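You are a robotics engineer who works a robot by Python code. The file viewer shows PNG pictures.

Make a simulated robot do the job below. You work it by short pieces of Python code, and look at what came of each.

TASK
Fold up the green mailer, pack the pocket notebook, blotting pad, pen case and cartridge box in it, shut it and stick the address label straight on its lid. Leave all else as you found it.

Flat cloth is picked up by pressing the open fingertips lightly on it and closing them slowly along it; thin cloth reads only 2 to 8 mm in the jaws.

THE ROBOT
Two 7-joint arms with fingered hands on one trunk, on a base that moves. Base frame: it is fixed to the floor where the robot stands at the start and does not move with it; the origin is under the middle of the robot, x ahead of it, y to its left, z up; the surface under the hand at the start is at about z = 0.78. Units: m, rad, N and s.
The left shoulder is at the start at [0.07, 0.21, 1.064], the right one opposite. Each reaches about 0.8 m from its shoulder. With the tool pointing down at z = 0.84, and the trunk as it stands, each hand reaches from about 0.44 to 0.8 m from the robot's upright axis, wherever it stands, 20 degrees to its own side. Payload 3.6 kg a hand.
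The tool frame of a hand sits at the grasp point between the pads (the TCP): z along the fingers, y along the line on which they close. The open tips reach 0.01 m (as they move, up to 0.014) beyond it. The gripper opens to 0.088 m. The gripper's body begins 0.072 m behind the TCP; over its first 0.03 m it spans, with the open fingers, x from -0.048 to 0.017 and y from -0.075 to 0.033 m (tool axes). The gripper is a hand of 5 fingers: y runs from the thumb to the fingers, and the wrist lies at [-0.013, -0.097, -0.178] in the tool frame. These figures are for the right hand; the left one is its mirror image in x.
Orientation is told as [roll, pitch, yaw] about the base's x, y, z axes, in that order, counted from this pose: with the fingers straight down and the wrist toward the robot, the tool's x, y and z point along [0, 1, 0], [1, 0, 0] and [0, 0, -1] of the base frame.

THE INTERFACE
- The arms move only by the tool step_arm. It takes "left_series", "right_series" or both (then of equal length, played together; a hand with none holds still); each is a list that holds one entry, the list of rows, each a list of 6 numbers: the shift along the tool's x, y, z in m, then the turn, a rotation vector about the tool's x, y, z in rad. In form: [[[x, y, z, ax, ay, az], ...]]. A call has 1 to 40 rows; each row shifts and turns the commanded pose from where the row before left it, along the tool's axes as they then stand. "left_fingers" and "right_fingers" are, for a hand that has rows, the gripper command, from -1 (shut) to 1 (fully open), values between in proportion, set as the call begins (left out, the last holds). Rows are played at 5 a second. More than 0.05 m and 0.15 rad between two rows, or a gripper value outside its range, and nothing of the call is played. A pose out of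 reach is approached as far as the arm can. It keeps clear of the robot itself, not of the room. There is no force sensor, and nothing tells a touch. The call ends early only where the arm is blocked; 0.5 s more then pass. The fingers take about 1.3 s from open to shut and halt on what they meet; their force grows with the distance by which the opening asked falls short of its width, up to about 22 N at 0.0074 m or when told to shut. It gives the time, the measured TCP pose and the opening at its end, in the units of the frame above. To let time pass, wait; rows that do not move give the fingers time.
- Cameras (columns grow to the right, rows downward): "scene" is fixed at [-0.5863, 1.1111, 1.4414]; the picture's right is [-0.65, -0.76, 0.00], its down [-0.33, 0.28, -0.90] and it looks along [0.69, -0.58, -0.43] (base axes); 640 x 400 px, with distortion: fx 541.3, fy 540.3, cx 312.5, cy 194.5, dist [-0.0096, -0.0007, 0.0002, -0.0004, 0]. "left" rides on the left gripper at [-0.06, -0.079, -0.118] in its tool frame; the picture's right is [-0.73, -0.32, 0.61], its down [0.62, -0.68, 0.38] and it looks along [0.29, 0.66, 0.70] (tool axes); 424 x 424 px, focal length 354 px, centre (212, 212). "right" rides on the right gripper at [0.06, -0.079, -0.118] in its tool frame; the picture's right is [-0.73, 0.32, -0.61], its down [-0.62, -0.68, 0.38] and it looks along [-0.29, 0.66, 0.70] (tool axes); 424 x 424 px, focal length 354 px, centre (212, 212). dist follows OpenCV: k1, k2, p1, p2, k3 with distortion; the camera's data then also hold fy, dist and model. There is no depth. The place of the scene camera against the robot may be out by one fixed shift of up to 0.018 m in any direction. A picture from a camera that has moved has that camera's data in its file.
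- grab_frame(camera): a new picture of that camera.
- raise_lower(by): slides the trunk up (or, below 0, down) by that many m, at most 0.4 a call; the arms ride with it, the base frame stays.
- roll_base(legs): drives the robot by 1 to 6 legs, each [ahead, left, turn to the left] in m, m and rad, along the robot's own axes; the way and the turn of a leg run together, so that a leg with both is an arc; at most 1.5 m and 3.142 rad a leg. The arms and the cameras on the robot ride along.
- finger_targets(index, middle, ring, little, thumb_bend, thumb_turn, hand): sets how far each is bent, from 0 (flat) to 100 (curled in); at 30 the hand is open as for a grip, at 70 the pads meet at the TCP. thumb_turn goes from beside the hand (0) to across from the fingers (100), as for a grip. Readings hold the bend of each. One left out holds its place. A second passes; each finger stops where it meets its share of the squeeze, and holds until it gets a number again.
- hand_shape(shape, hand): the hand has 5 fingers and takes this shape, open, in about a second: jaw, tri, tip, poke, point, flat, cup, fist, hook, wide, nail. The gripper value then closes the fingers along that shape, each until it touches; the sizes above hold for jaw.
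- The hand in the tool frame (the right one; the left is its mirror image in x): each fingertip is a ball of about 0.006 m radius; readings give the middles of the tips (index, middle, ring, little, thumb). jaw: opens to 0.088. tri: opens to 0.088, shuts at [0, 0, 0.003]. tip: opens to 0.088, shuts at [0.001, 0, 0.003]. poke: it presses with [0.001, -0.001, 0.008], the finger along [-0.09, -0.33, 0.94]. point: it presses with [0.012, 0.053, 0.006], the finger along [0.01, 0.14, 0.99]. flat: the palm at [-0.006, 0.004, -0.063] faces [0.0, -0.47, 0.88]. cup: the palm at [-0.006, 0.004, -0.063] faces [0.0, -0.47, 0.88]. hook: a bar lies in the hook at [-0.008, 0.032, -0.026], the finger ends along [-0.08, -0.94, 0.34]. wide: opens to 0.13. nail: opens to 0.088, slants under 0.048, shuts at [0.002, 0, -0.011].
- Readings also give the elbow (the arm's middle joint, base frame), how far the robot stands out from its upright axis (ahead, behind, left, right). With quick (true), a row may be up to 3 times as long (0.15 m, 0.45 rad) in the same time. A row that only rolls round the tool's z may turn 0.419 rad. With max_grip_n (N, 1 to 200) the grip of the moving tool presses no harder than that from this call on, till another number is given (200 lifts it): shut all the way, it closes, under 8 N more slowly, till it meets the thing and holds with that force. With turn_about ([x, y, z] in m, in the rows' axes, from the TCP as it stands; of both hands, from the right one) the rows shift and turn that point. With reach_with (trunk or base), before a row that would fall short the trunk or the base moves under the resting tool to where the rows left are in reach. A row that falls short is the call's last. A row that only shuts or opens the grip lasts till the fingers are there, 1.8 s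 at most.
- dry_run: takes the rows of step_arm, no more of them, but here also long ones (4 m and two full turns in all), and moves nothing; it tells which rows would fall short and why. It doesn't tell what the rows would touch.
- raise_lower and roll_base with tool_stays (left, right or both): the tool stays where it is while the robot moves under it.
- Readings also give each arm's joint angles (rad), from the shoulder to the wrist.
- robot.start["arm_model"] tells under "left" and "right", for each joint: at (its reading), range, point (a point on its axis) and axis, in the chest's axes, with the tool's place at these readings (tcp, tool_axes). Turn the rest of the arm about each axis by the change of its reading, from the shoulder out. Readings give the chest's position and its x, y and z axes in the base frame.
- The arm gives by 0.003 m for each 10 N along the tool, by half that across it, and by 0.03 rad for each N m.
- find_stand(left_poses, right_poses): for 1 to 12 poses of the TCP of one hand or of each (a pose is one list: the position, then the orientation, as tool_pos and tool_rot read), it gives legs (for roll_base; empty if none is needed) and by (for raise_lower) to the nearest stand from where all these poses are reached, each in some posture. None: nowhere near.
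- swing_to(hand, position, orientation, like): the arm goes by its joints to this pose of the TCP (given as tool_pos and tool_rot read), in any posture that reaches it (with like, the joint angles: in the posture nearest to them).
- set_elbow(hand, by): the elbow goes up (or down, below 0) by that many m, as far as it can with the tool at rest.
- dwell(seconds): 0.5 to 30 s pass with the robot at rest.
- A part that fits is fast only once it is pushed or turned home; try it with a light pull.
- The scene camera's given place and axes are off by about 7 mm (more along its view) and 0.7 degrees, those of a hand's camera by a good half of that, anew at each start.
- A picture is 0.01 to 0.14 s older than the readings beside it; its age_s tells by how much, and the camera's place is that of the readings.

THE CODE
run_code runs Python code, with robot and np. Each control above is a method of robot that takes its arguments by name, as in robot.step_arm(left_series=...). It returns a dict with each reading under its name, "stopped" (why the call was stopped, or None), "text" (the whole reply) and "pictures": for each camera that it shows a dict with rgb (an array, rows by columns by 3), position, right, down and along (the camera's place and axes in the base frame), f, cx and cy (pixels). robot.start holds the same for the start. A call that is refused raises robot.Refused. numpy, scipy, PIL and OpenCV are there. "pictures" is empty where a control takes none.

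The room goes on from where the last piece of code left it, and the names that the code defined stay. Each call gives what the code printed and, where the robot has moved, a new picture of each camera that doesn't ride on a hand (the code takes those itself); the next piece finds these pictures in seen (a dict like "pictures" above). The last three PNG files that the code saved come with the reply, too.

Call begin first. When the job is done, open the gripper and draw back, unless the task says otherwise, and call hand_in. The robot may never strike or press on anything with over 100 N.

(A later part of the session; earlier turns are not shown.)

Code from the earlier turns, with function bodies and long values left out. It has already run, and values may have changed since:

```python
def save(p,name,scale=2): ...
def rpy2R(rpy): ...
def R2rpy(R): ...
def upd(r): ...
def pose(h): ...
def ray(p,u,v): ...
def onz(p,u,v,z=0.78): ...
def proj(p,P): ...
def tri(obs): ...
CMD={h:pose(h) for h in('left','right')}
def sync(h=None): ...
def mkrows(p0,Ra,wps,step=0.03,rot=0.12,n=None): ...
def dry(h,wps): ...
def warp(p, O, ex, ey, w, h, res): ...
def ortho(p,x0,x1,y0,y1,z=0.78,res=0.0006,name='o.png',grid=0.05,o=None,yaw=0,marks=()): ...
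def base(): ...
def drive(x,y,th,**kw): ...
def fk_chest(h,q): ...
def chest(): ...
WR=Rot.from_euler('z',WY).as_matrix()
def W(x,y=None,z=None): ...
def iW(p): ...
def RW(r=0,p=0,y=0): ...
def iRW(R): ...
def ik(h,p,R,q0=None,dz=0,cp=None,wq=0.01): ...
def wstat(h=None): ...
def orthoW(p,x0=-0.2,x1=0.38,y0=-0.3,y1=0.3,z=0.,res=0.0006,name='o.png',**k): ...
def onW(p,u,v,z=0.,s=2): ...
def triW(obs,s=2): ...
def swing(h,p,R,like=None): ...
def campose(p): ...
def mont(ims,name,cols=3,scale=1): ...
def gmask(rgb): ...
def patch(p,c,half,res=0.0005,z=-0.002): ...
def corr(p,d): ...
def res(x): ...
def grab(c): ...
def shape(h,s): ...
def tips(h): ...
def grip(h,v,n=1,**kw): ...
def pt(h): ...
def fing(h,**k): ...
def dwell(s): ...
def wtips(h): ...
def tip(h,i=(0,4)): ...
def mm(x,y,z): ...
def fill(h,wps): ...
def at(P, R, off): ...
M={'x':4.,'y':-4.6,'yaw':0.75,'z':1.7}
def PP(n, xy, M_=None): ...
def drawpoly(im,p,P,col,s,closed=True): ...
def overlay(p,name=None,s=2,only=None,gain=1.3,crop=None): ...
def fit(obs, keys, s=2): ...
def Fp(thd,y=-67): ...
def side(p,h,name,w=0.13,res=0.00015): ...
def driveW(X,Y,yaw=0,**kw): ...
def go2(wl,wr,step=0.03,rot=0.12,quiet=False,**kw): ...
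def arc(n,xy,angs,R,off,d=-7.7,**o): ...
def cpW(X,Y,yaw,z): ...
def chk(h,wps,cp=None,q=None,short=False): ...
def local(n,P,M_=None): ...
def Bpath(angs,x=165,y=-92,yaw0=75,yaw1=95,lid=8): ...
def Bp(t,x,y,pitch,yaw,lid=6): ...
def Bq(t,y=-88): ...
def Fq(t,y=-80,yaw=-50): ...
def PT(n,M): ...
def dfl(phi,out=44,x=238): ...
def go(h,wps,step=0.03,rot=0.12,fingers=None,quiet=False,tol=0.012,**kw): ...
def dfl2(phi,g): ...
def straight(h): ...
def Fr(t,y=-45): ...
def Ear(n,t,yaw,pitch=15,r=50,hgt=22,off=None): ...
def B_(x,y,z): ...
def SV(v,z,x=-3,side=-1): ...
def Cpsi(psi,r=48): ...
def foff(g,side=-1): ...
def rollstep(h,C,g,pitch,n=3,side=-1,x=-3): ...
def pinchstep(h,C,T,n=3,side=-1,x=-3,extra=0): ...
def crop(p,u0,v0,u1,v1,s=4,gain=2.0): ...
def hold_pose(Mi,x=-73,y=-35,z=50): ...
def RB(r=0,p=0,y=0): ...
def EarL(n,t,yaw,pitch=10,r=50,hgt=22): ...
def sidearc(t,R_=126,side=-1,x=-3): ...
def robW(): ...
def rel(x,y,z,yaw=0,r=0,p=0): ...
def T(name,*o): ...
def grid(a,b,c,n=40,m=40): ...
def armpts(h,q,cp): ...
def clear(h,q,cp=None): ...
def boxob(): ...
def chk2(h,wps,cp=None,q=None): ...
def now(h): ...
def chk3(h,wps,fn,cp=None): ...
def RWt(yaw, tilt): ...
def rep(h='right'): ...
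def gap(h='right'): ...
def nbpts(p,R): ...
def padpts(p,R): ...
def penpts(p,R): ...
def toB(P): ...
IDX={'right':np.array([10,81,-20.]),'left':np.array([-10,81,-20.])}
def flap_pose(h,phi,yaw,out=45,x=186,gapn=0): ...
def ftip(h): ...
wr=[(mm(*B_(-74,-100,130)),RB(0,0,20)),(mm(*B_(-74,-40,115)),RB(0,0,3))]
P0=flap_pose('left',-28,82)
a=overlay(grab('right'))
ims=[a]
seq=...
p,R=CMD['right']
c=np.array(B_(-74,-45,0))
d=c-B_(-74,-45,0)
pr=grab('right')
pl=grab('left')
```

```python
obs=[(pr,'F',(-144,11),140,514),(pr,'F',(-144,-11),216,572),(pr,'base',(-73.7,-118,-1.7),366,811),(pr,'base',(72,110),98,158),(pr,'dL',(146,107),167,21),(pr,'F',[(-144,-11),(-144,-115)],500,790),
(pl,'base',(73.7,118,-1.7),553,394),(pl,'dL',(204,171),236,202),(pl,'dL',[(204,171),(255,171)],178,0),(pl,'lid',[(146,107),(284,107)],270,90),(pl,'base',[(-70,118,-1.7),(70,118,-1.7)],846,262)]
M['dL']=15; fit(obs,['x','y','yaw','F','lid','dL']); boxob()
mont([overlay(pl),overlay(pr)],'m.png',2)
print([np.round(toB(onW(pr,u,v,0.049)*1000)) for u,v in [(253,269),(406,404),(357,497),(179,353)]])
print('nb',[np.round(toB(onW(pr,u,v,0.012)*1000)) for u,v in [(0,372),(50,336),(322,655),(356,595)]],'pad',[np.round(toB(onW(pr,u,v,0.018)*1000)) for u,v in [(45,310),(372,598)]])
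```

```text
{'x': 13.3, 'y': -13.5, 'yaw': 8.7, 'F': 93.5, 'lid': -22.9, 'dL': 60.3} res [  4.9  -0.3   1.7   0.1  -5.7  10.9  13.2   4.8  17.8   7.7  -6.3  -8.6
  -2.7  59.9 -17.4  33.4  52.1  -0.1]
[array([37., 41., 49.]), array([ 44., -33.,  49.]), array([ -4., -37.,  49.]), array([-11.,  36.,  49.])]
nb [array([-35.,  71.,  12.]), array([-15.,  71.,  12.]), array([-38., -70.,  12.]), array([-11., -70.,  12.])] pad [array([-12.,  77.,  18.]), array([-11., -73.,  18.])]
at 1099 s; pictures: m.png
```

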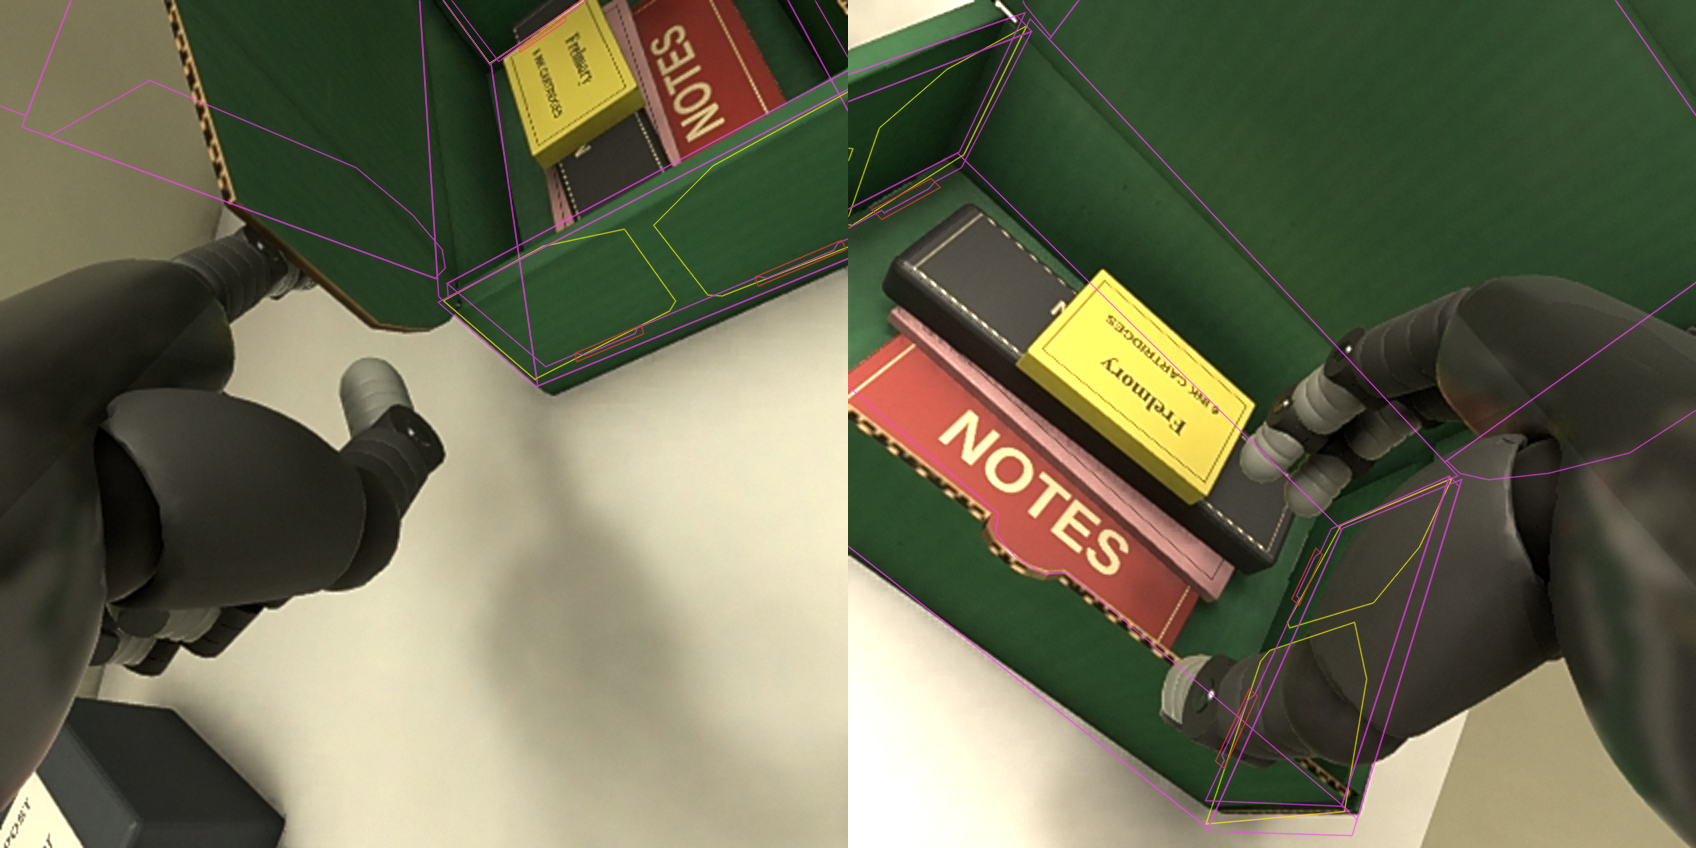

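```python
obs=[(pr,'F',(-144,11),140,514),(pr,'F',(-144,-11),216,572),(pr,'base',(-73.7,-118,-1.7),366,811),(pr,'base',(72,110),98,158),(pr,'dL',(146,107),167,21),(pr,'F',[(-144,-11),(-144,-115)],500,790),
(pl,'base',(73.7,118,-1.7),553,394),(pl,'dL',(255,171),236,202),(pl,'dL',(204,171),378,324),(pl,'dL',[(277,107),(255,171)],178,0),(pl,'base',[(-70,118,-1.7),(70,118,-1.7)],846,262)]
M.update(dL=10,lid=0,F=88,B=89); fit(obs,['x','y','yaw','F','lid','dL']); boxob()
mont([overlay(pl),overlay(pr)],'m.png',2)
print([np.round(toB(onW(pr,u,v,0.049)*1000)) for u,v in [(253,269),(406,404),(357,497),(179,353)]])
print('nb',[np.round(toB(onW(pr,u,v,0.012)*1000)) for u,v in [(0,372),(50,336),(322,655),(356,595)]],'pad',[np.round(toB(onW(pr,u,v,0.018)*1000)) for u,v in [(45,310),(372,598)]])
```

```text
{'x': 12.2, 'y': -9.4, 'yaw': 11.9, 'F': 92.8, 'lid': 6.5, 'dL': 5.0} res [ 1.8  2.   0.4  0.6 -2.   1.7 -0.4  0.2  2.6  0.1  0.9 -0.   2.2 -0.1
 -1.1  1.9  4.7 -0.6  1.5]
[array([40., 35., 49.]), array([ 42., -40.,  49.]), array([ -6., -41.,  49.]), array([-8., 33., 49.])]
nb [array([-31.,  68.,  12.]), array([-10.,  67.,  12.]), array([-41., -72.,  12.]), array([-15., -73.,  12.])] pad [array([-8., 73., 18.]), array([-15., -77.,  18.])]
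at 1099 s; pictures: m.png
```

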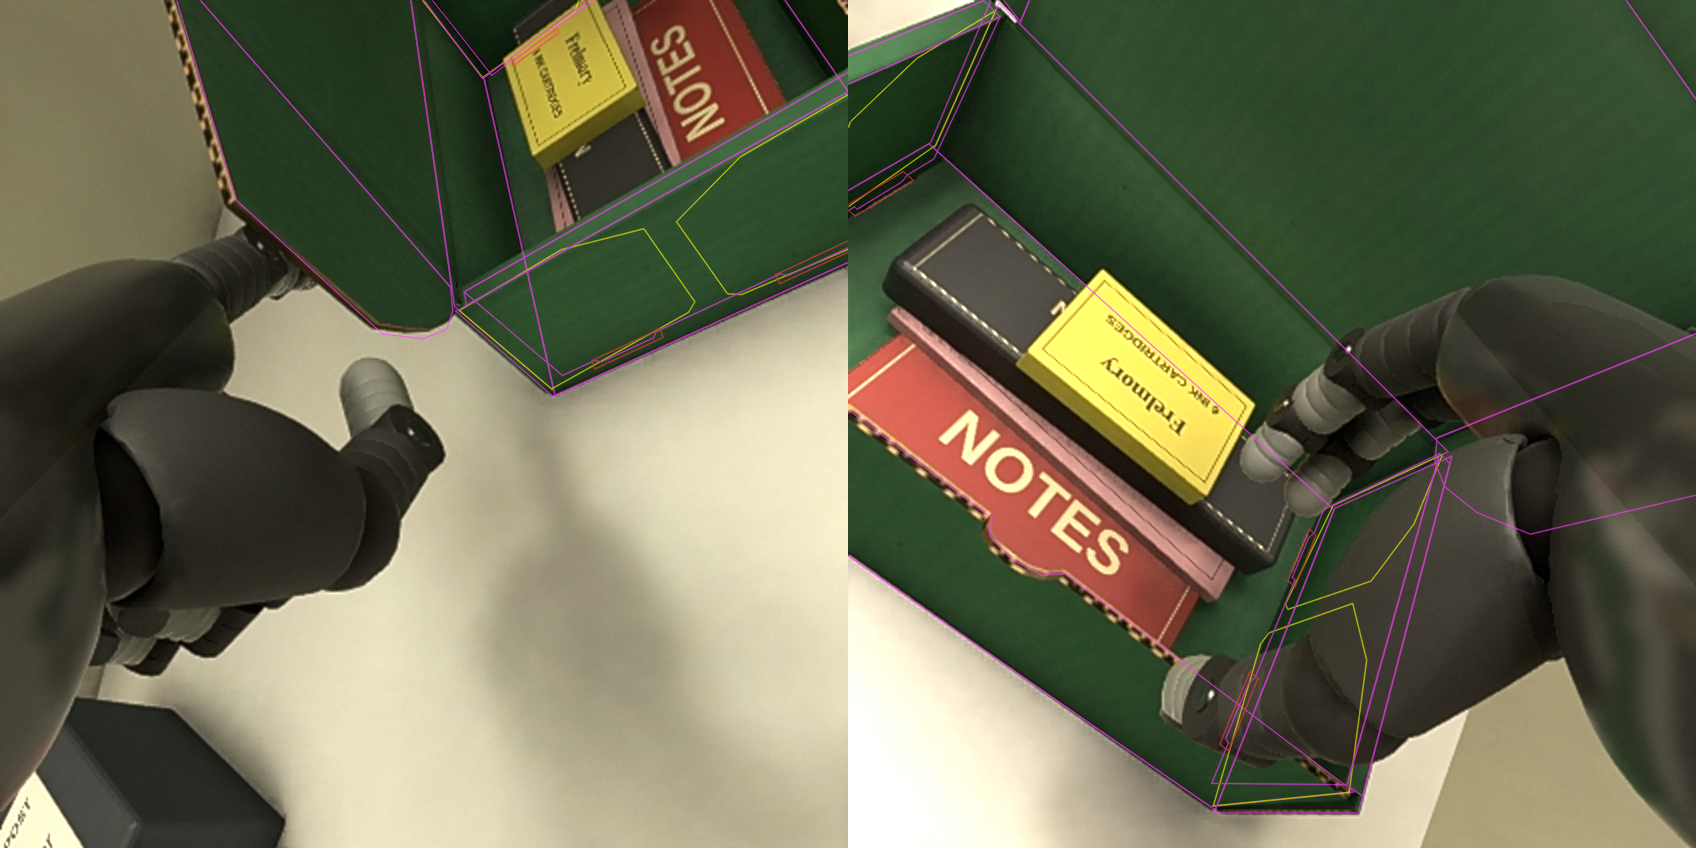

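```python
grip('right',-1)
wr=[(mm(*B_(-45,0,115)),RB(0,0,45)),(mm(*B_(-36,15,90)),RB(0,0,70)),(mm(*B_(-36,15,35)),RB(0,0,70))]; chk2('right',wr)
go('right',wr,step=0.02,quiet=True)
for z in (26,23,20,17):
    go('right',[(mm(*B_(-36,15,z)),RB(0,0,70))],step=0.004,quiet=True); e=(pose('right')[0]-CMD['right'][0])[2]*1000; print(z,round(e,1))
    if e>3.8: break
print(np.round([toB(t*1000) for t in wtips('right')[[0,1,4]]]))
P0=flap_pose('left',-20,82); p,R=CMD['left']
go('left',[(p+R@np.array([0,-0.04,0]),R),(P0[0]+WR@np.array([0,0.04,0]),P0[1]),P0],quiet=True); wstat('left'); pl=grab('left')
ims=[overlay(pl)]
seq=[(0,85,6.5,45,188),(12,85,6.5,45,188),(23,86,7,45,188),(35,88,9,45,188),(48,88,11,45,188),(60,88,11,44,188)]
for i,(ph,yw,ld,out,x) in enumerate(seq):
    M['lid']=ld
    go('left',[flap_pose('left',ph,yw,out=out,x=x)],step=0.005,quiet=True); M['dL']=ph
    if i in(3,5): ftip('left'); pl=grab('left'); ims.append(overlay(pl,only=['lid','dL','B','oL','tuck','F']))
ims.append(overlay(grab('right')))
mont(ims,'m.png',2,0.8); wstat()
```

```text
[-32. -19. 115.] [ 0.  0. 57.] [ 1.39  0.57 -1.69  2.08  0.99 -0.89  0.58] 0.000 0.000 m0.44 {'box': (52, 'kn')}
[-26.  -2.  90.] [ 0.  0. 82.] [ 1.28  0.5  -1.6   1.85  1.39 -0.84 -0.19] 0.000 0.000 m0.57 {'box': (47, 'kn')}
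[-26.  -2.  35.] [ 0.  0. 82.] [ 1.12  0.48 -1.56  1.77  1.3  -0.83 -0.28] 0.000 0.000 m0.59 {'box': (30, 'fore')}
26 -0.2
23 2.0
20 4.5
[[-41.  18.  22.]
 [-28.  15.  22.]
 [-34.  18.  25.]]
left W [ 54.5 233.2  94.4] [  0.1  -0.1 -70.2] err [ 0.9 -0.5 -0.8] [-0.1 -0.1 -0.1] q [1.649, 1.208, -2.042, 1.742, 2.086, -0.696, -0.948] w 0.04
tip [ 54. 151. 112.] r 47 phi~27 defl [ 2.4 -3.2  4. ]
tip [ 29. 132. 114.] r 45 phi~66 defl [-4.6  2.3 -3.7]
left W [  7.1 211.1  87.8] [  0.   -0.2 -76.1] err [ 1.2 -1.  -0.8] [-0.2 -0.   0. ] q [1.63, 1.271, -2.046, 1.916, 1.983, -0.681, -0.913] w 0.0437
right W [-25.8   0.4  24.3] [-0.7 -0.4 81.9] err [0.4 2.5 4.3] [ 0.3 -0.8 -0. ] q [1.794, 0.106, -2.519, 1.744, 0.667, 0.035, 0.983] w 0.0
at 1116 s; pictures: scene, m.png
```

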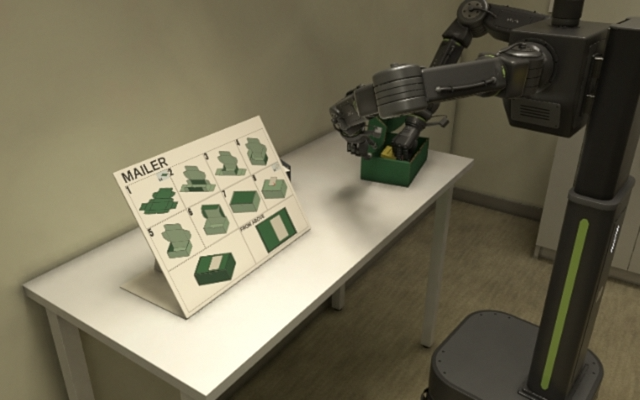

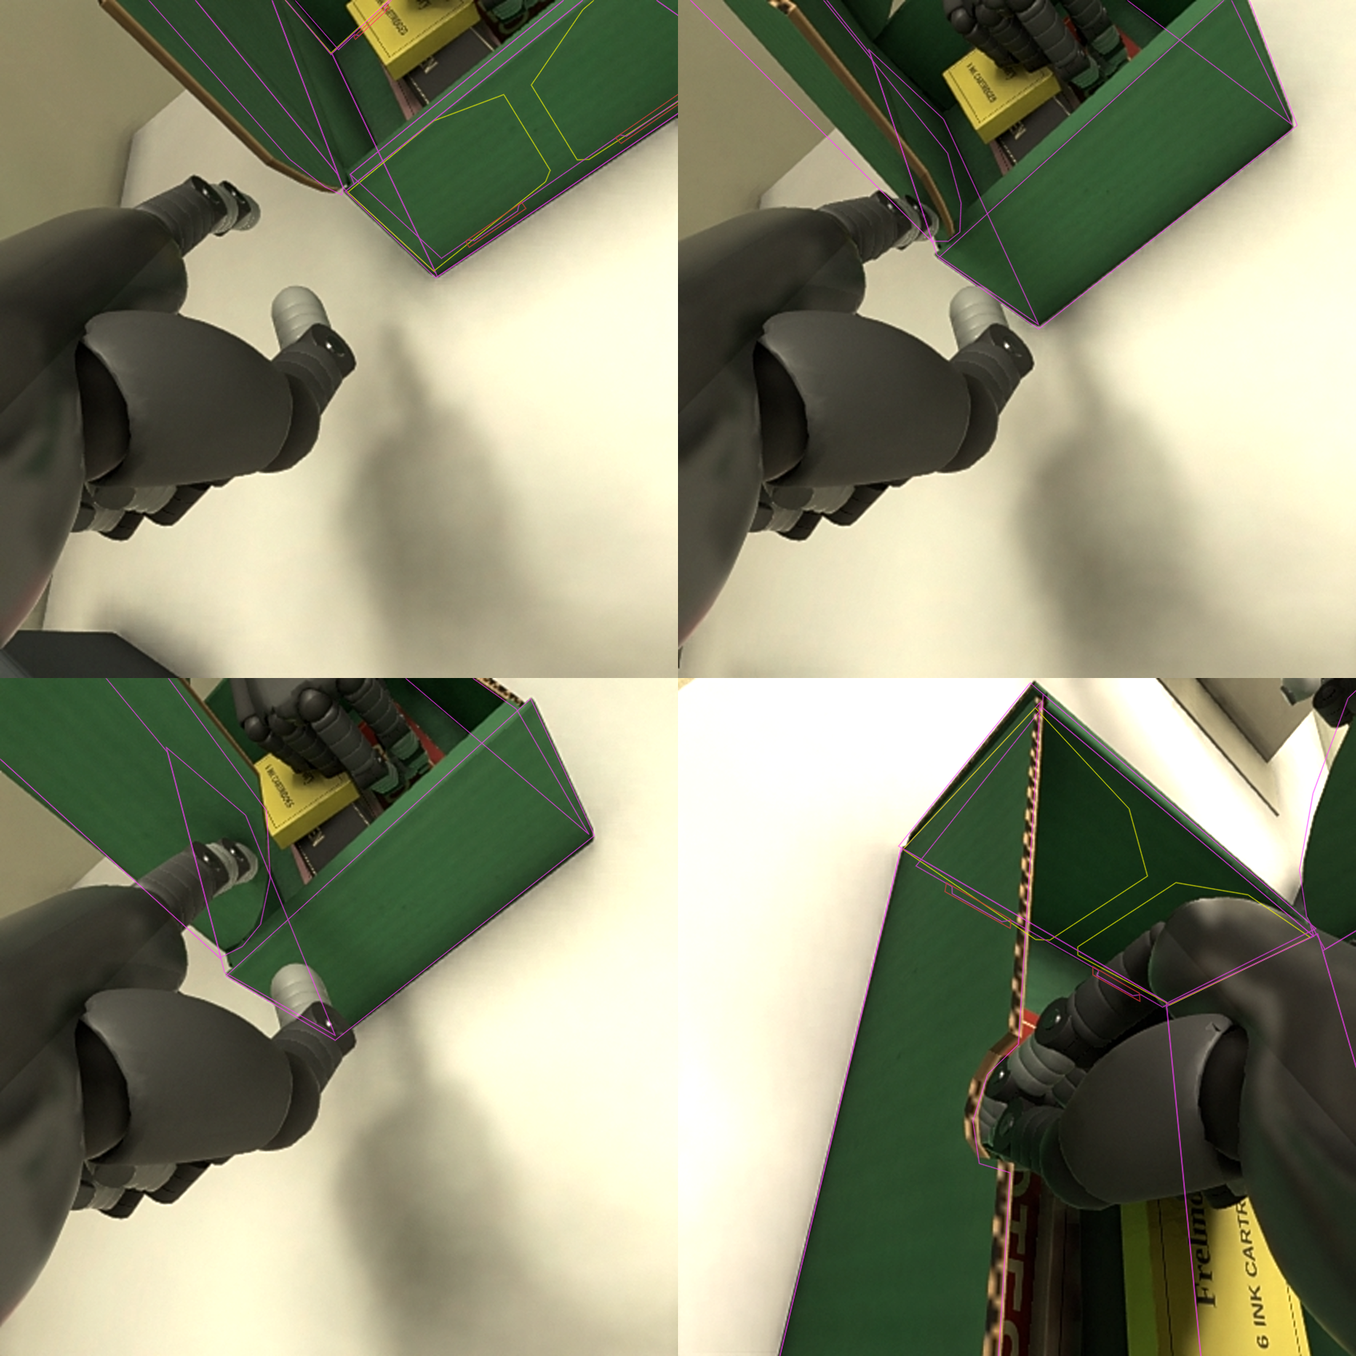

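```python
ims=[]
seq=[(72,86,11,43,188),(85,82,9,42,190),(100,78,7,41,190),(112,70,6,39,192),(126,60,4,39,192)]
for i,(ph,yw,ld,out,x) in enumerate(seq):
    M['lid']=ld
    go('left',[flap_pose('left',ph,yw,out=out,x=x)],step=0.004,rot=0.06,quiet=True); M['dL']=ph
    if i in(2,4): ftip('left'); pl=grab('left'); ims.append(overlay(pl,only=['lid','dL','B','oL','tuck','F']))
pmax=pl; Mmax=dict(M)
go('left',[flap_pose('left',100,70,out=42,x=192),flap_pose('left',70,75,out=48,x=192)],step=0.006,quiet=True)
p,R=CMD['left']; go('left',[(p+R@np.array([0,-0.04,-0.03]),R)],quiet=True); M['dL']=88
pl=grab('left'); ims.append(overlay(pl,only=['lid','dL','B','oL','tuck','F'])); pr=grab('right'); ims.append(overlay(pr))
mont(ims,'m.png',2,0.8); wstat()
```

```text
tip [ 26. 107. 114.] r 43 phi~101 defl [-0.4 -1.7  2.2]
tip [ 34.  90. 119.] r 40 phi~125 defl [-0.4 -1.7  2.2]
left W [-32.  237.7 127. ] [ -0.1   0.  -63.1] err [ 1.  -0.2  0.1] [-0.   0.1  0. ] q [1.737, 1.534, -2.03, 2.161, 1.738, -0.738, -0.546] w 0.0408
right W [-28.   -0.6  23.5] [-0.6 -0.4 81.9] err [-1.9  1.5  3.5] [ 0.3 -0.7 -0. ] q [1.798, 0.105, -2.522, 1.744, 0.668, 0.038, 0.986] w 0.0
at 1126 s; pictures: scene, m.png
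```

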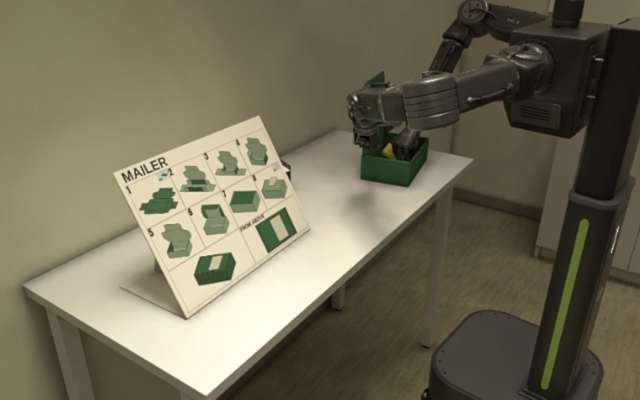

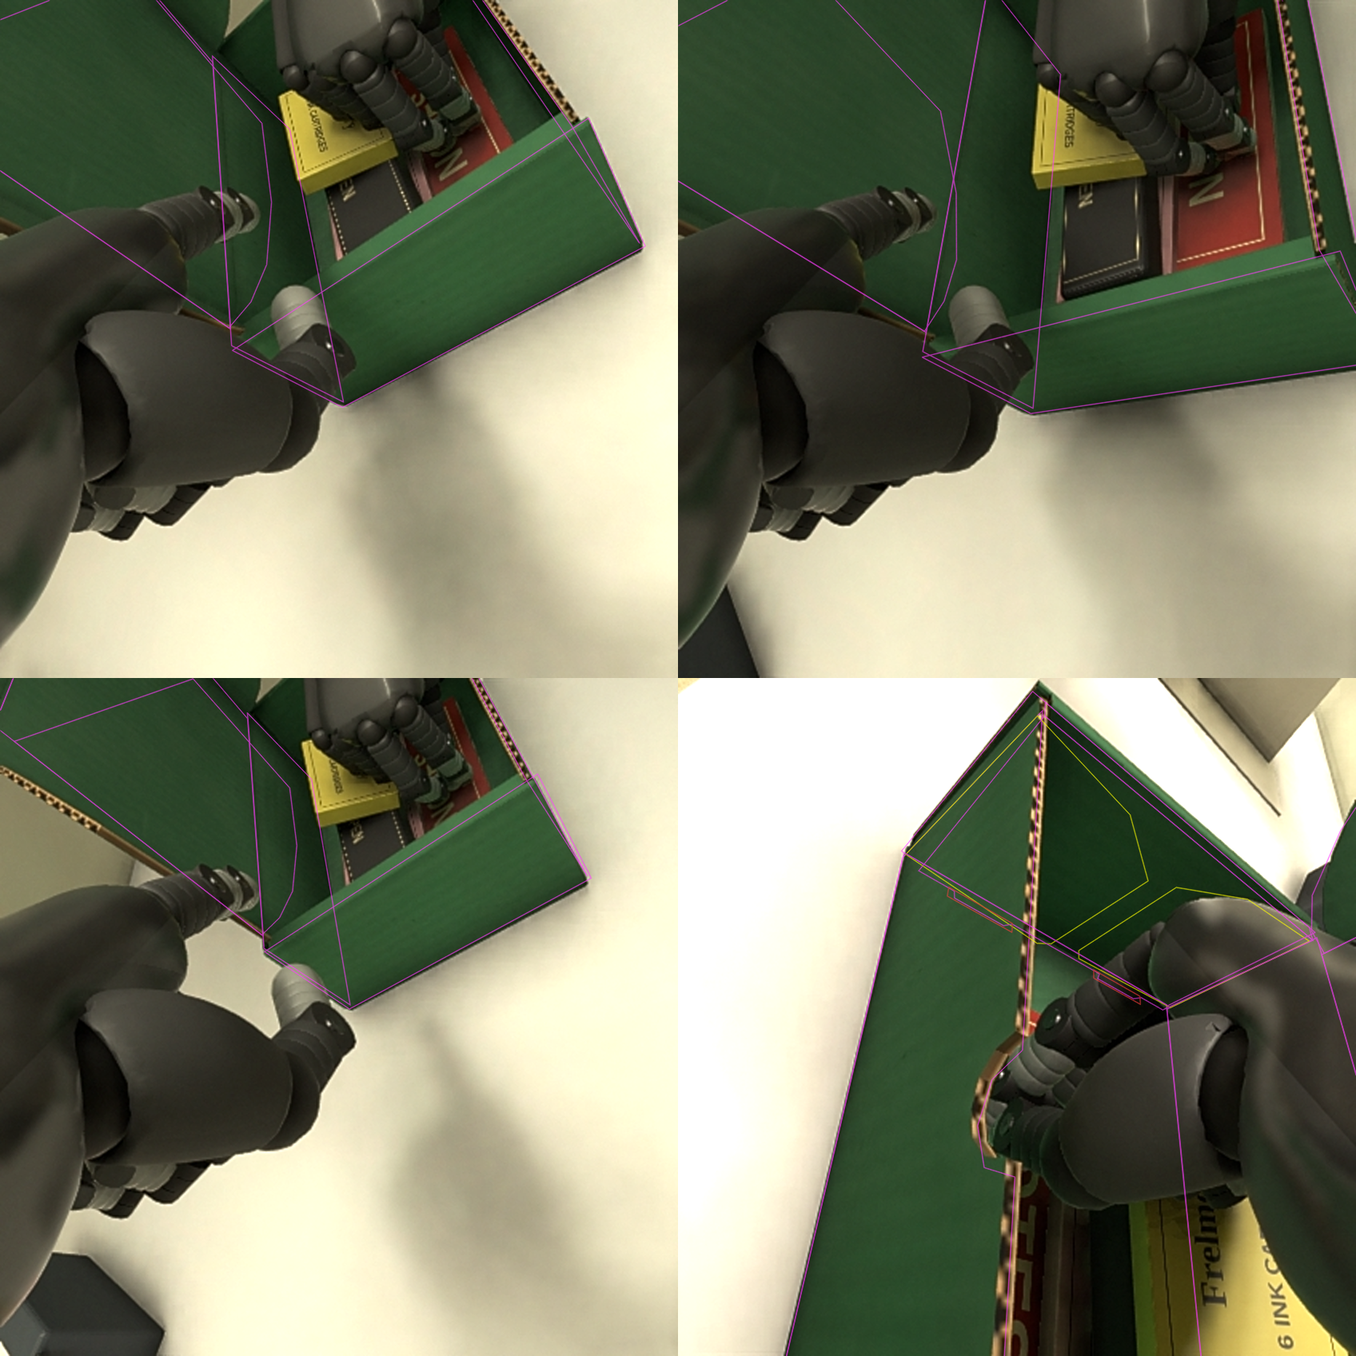

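```python
p,R=CMD['left']; go('left',[(p+R@np.array([0,-0.03,0]),R),(mm(*B_(60,290,130)),RB(0,0,-75))],quiet=True)
M.update(dL=20,lid=6); pl=grab('left'); overlay(pl,'l0.png');
```

```text
at 1127 s; pictures: scene, l0.png
```

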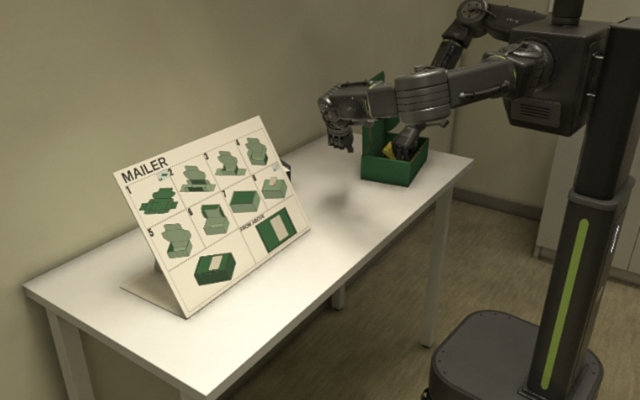

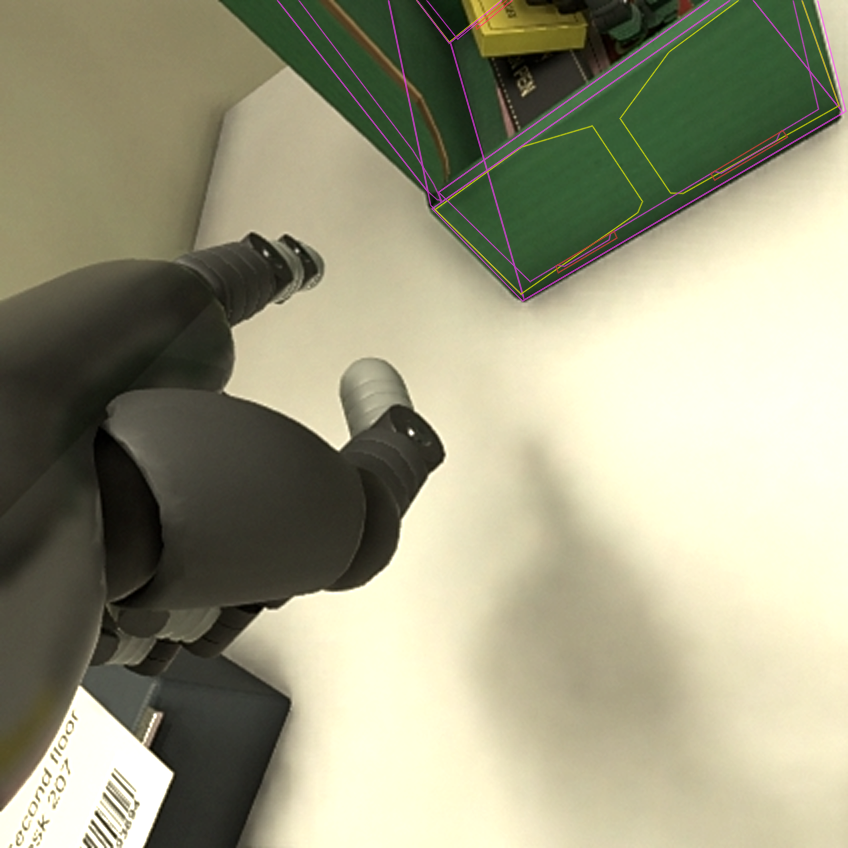

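```python
obs=[(pl,'dL',(204,171,-0.85),420,97),(pl,'dL',[(204,171,-0.85),(255,171,-0.85)],330,0),(pl,'lid',[(146,107,-1.7),(284,107,-1.7)],220,0)]
M['dL']=45; fit(obs,['lid','dL'])
L0=M['lid']; ims=[overlay(pl,only=['lid','dL','B','oL','tuck','F'])]
P0=flap_pose('left',20,85,out=42,x=205)
go('left',[(P0[0]+WR@np.array([0,0.03,0]),P0[1]),P0],quiet=True)
seq=[(40,86,L0,42),(55,86,L0+3,42),(70,85,L0+6,41),(85,82,L0+6,40),(100,76,L0+4,40)]
for i,(ph,yw,ld,out) in enumerate(seq):
    M['lid']=ld
    go('left',[flap_pose('left',ph,yw,out=out,x=205)],step=0.004,rot=0.06,quiet=True); M['dL']=ph
    if i in(2,3,4): ftip('left'); pl=grab('left'); ims.append(overlay(pl,only=['lid','dL','B','oL','tuck','F']))
mont(ims,'m.png',2,0.8)
```

```text
{'lid': -2.1, 'dL': 39.1} res [ 2.4  1.5 -0.   2.2]
tip [ 39. 134. 127.] r 42 phi~61 defl [ 4.3 -4.9  6.5]
tip [ 38. 117. 134.] r 35 phi~86 defl [ 6.3  1.9 -2.1]
tip [ 32. 116. 124.] r 42 phi~89 defl [ 0.6 -8.2  9.9]
at 1136 s; pictures: scene, m.png
```

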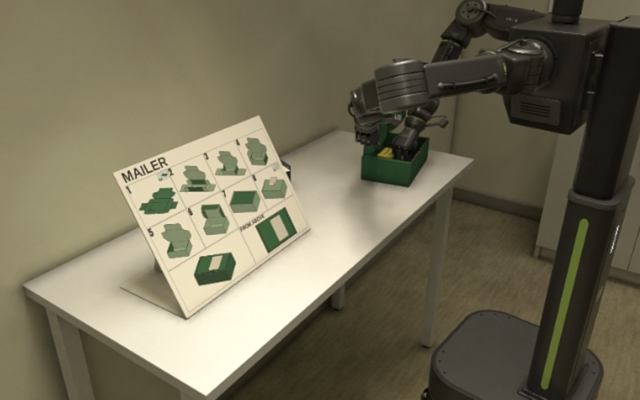

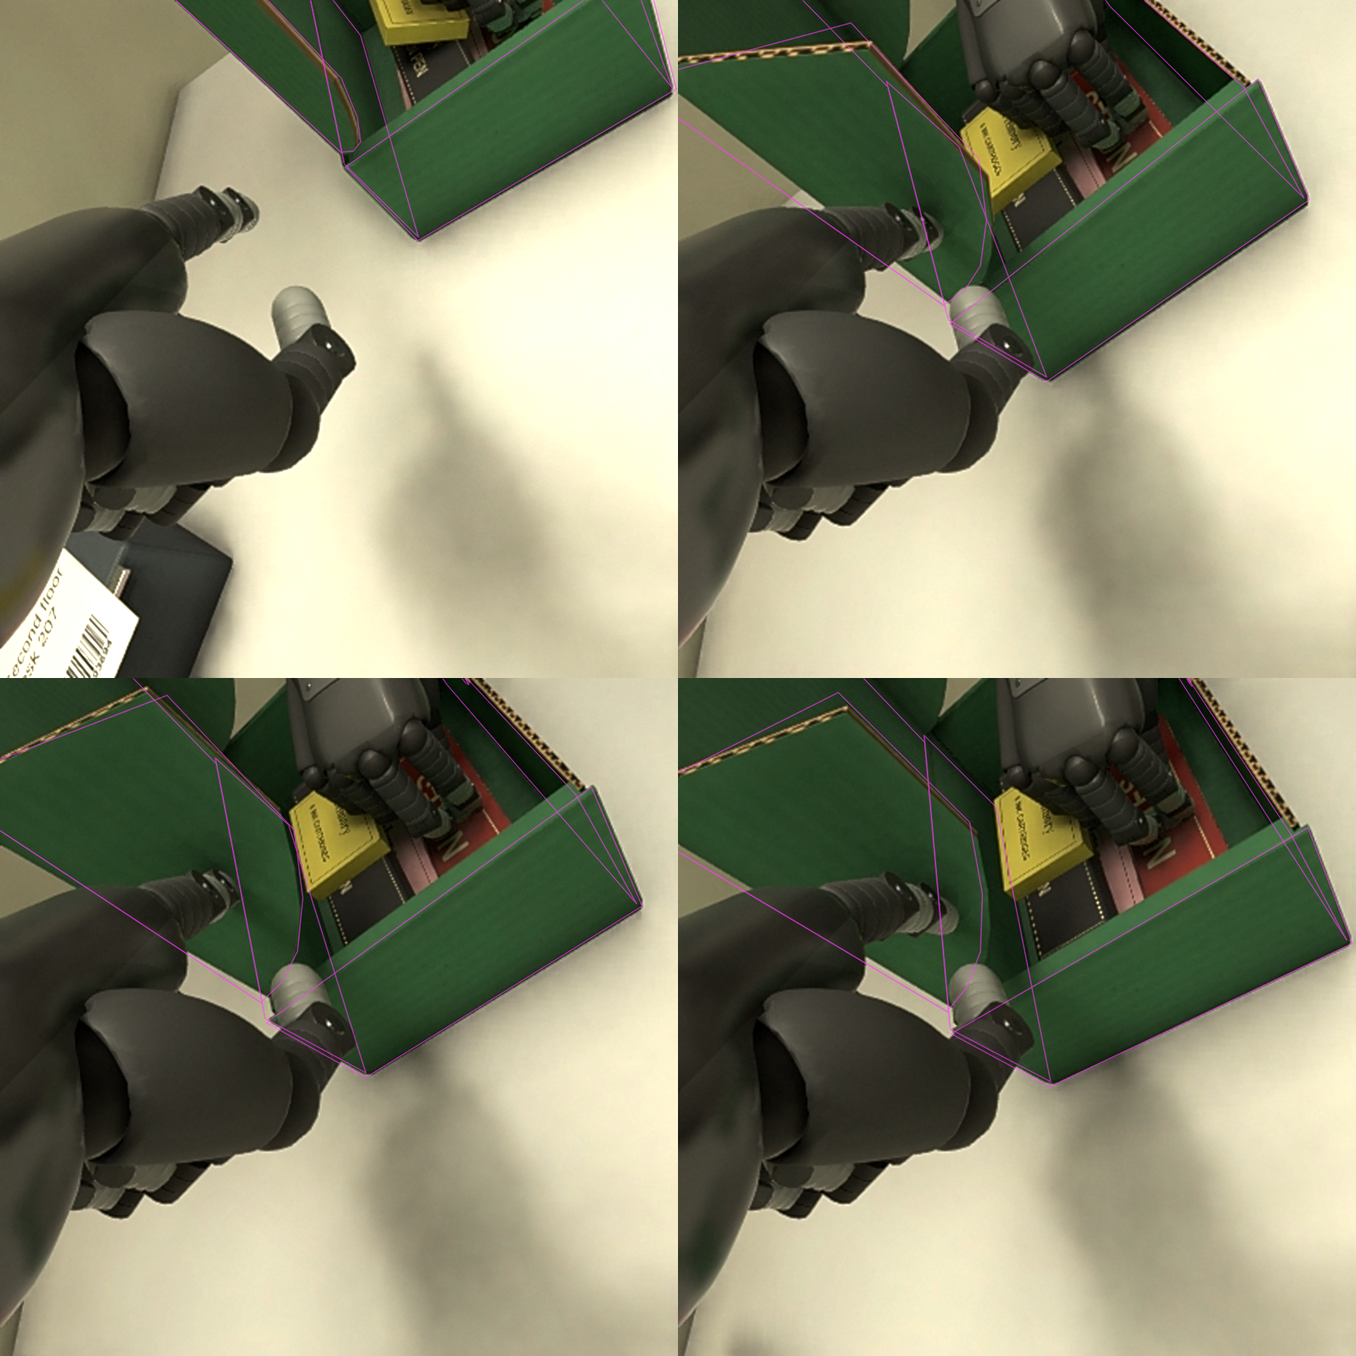

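```python
def fphi(h):
    t=toB(wtips(h)[0]*1000); sg=-1 if h=='right' else 1
    hx=toB(PP('lid',(145+t[2]-75,sg*107))); d=t-hx; r=np.hypot(d[0],d[1])
    return np.degrees(np.arctan2(-d[0],sg*d[1]))+np.degrees(np.arcsin(7.7/r)),r
ims=[]
for ph,yw,ld in [(107,73,2),(114,69,1),(120,65,0),(126,61,-1),(131,58,-2),(136,55,-2),(140,53,-2)]:
    M['lid']=ld
    go('left',[flap_pose('left',ph,yw,out=42,x=207)],step=0.004,rot=0.06,quiet=True); a,r=fphi('left'); M['dL']=a; print(ph,round(a),round(r),np.round(tips('left')[0]*1000-IDX['left'],1))
    if a>=121: break
pl=grab('left'); overlay(pl,'l0.png',only=['lid','dL','B','oL','tuck','F']);
```

```text
107 109 48 [-4.3  0.9 -3. ]
114 112 49 [-6.5 -4.   4.7]
120 114 44 [-0.1 -5.   7.1]
126 128 35 [ 7.4 -1.2  1.1]
at 1142 s; pictures: scene, l0.png
```

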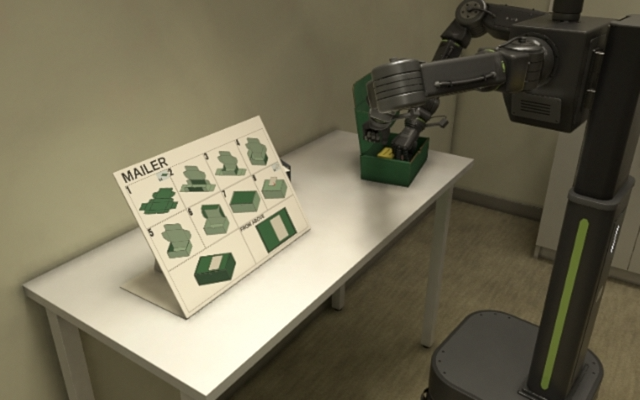

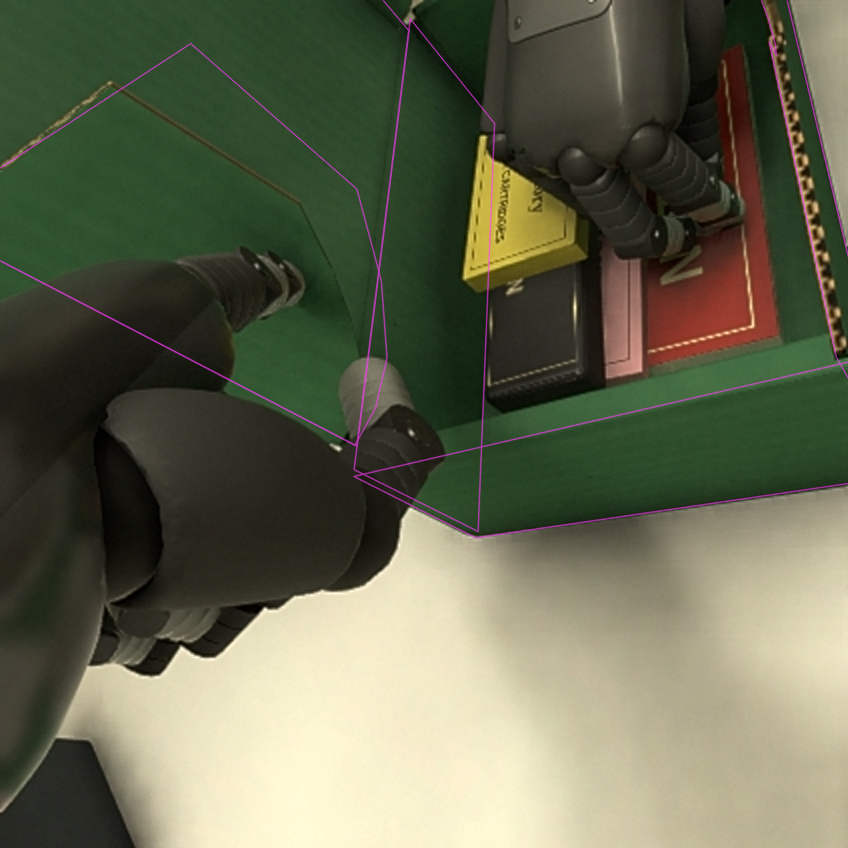

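```python
fit([(pl,'dL',(204,171,-0.85),301,203),(pl,'dL',(255,171,-0.85),112,82)],['lid','dL'])
M['lid']=-4
go('left',[flap_pose('left',100,70,out=44,x=205),flap_pose('left',65,75,out=50,x=205)],step=0.006,quiet=True)
p,R=CMD['left']; go('left',[(p+R@np.array([0,-0.04,-0.03]),R)],quiet=True); M['dL']=88
pl=grab('left'); overlay(pl,'l0.png')
go('right',[(mm(*B_(-37,15,60)),RB(0,0,70)),(mm(*B_(-45,5,115)),RB(0,0,60))],step=0.012,quiet=True); wstat()
```

```text
{'lid': -11.6, 'dL': 119.6} res [ 4.  -0.9 -3.4 -1.3]
left W [-23.9 243.4 144.3] [  0.1  -0.1 -63. ] err [ 2.  -0.5 -1.3] [-0.1 -0.2  0.1] q [1.688, 1.534, -1.958, 2.136, 1.763, -0.759, -0.569] w 0.0408
right W [-32.6 -12.8 115.9] [ 0.2 -0.1 72.1] err [0.2 1.  0.9] [0.2 0.1 0.2] q [2.032, 0.195, -2.478, 1.979, 0.782, -0.08, 1.103] w 0.0
at 1148 s; pictures: scene, l0.png
```

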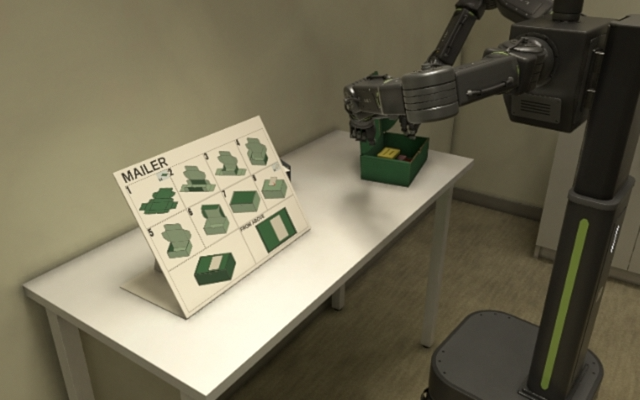

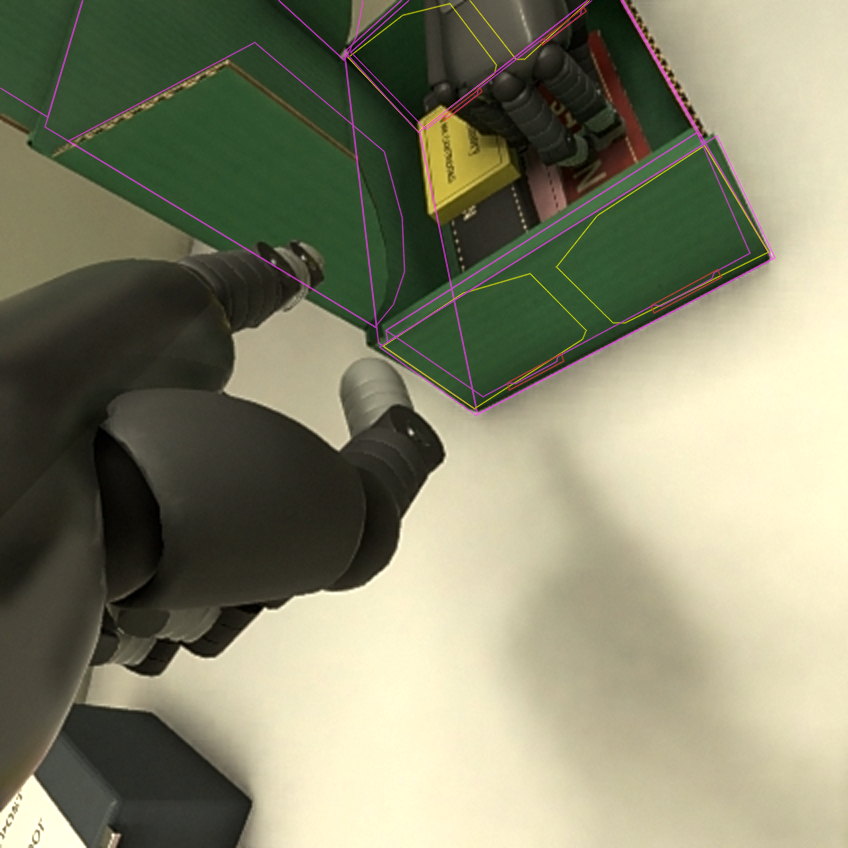

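```python
wr=[(mm(*B_(-65,-30,150)),RB(0,0,40)),(mm(*B_(-65,-130,175)),RB(0,0,20))]; wl=[(mm(*B_(-50,200,160)),RB(0,0,-50)),(mm(*B_(-75,130,175)),RB(0,0,-25))]
chk2('right',wr); chk2('left',wl)
driveW(-500,-70,5,tool_stays='both'); sync()
shape('left','tri'); grip('left',-1)
go('right',wr,quiet=True); go('left',wl,quiet=True); wstat()
M.update(lid=-5,B=87)
pr=grab('right'); pl=grab('left'); overlay(pl,'l0.png'); overlay(pr,'r0.png');
```

```text
[-45. -52. 150.] [ 0.  0. 52.] [ 1.46  0.69 -1.71  2.21  0.97 -0.92  0.7 ] 0.000 0.000 m0.31 {'box': (69, 'kn')}
[ -25. -150.  175.] [ 0.  0. 32.] [ 1.54  0.96 -1.71  2.29  0.97 -0.99  0.86] 0.000 0.000 m0.22 {'box': (62, 'kn')}
[-78. 176. 160.] [  0.   0. -38.] [ 1.21  1.52 -1.49  2.51  1.03 -0.85  0.56] 0.007 0.034 m0.00 {'box': (61, 'kn')}
[-88. 102. 175.] [  0.   0. -13.] [ 1.93  0.88 -2.14  2.51  0.91 -1.21  1.64] 0.028 0.119 m0.00 {'box': (55, 'kn')}
base [-0.0416 -0.2745  0.344 ] None
robot W [-500.  -71.] 4.98473281763816
left W [-89.4 101.8 175.6] [  0.3   0.  -13.2] err [-1.4 -0.6  0.6] [ 0.3 -0.1 -0.1] q [1.742, 1.002, -1.874, 2.424, 0.881, -1.152, 1.283] w 0.0
right W [ -25.4 -149.4  175.4] [ 0.1 -0.1 31.8] err [-0.8  0.6  0.4] [ 0.2 -0.  -0.1] q [2.005, 0.869, -2.178, 2.244, 0.988, -0.824, 1.173] w 0.0
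at 1162 s; pictures: scene, l0.png, r0.png
```

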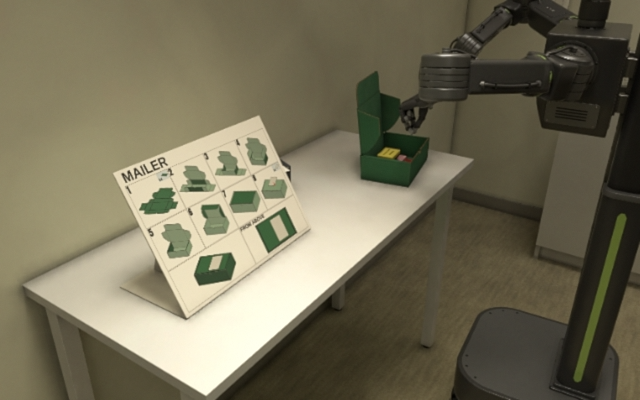

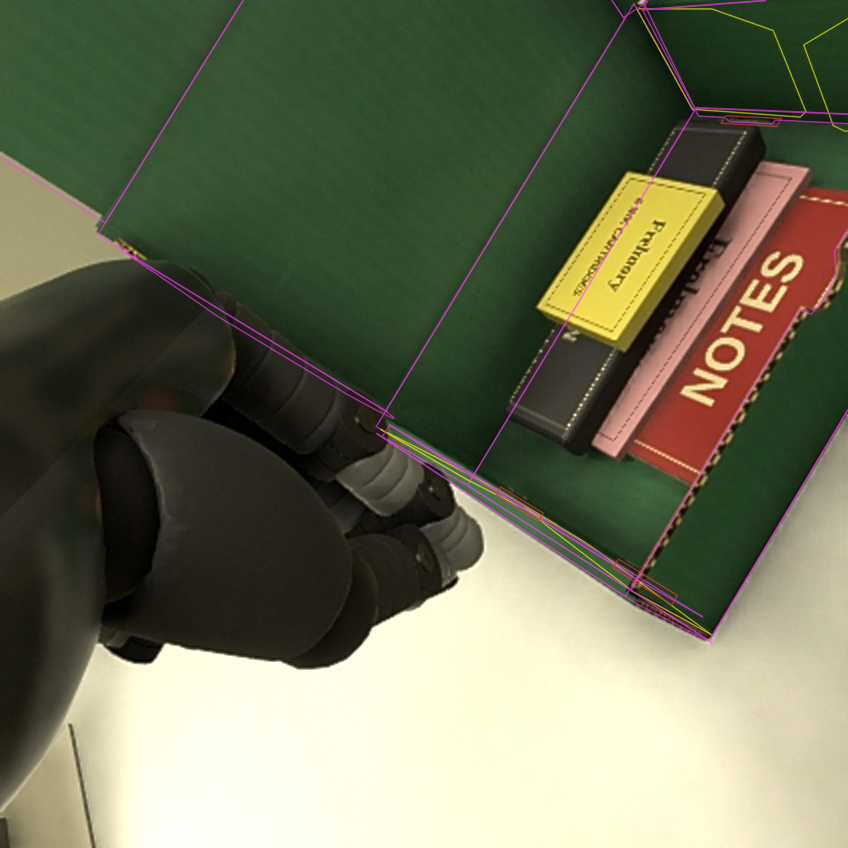

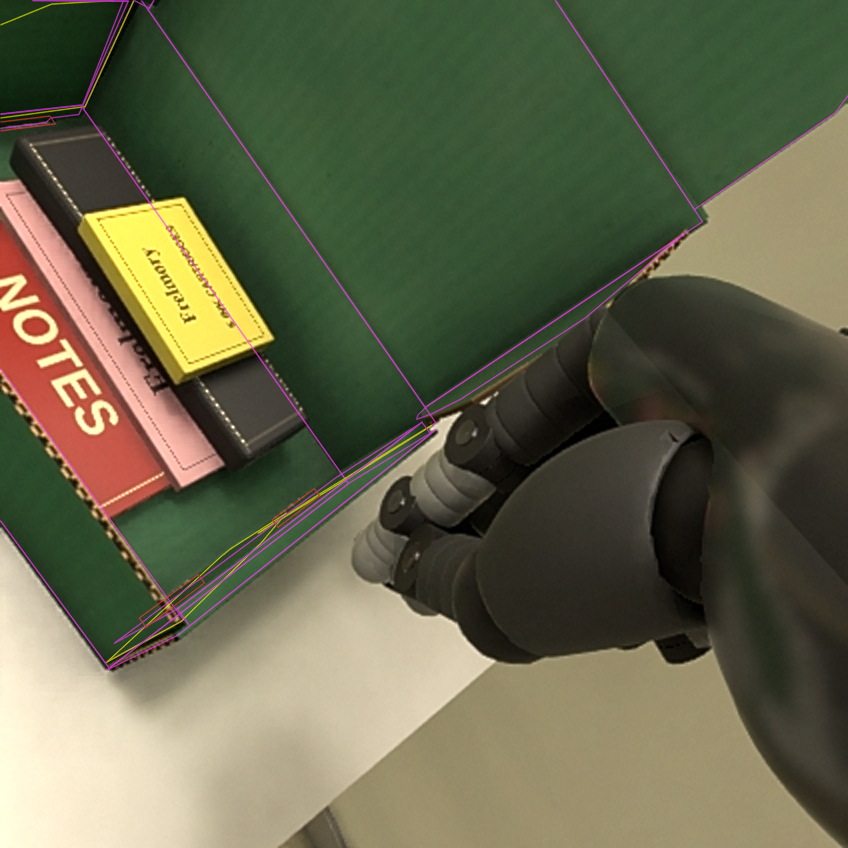

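```python
go('right',[(mm(*B_(-70,-175,170)),RB(0,0,-5))],quiet=True); go('left',[(mm(*B_(-60,160,170)),RB(0,0,-5))],quiet=True); wstat()
pr=grab('right'); pl=grab('left'); overlay(pl,'l0.png'); overlay(pr,'r0.png');
```

```text
left W [-80.8 135.2 170.7] [ 0.3 -0.1  6.9] err [-1.3  0.4  0.7] [ 0.3 -0.1  0. ] q [1.801, 0.986, -1.936, 2.416, 0.862, -1.33, 1.593] w 0.0
right W [ -21.5 -193.6  169.9] [ 0.2 -0.1  7.2] err [-1.3  1.5 -0.1] [ 0.2 -0.   0.3] q [1.984, 0.927, -2.145, 2.309, 0.902, -1.122, 1.55] w 0.0
at 1165 s; pictures: scene, l0.png, r0.png
```

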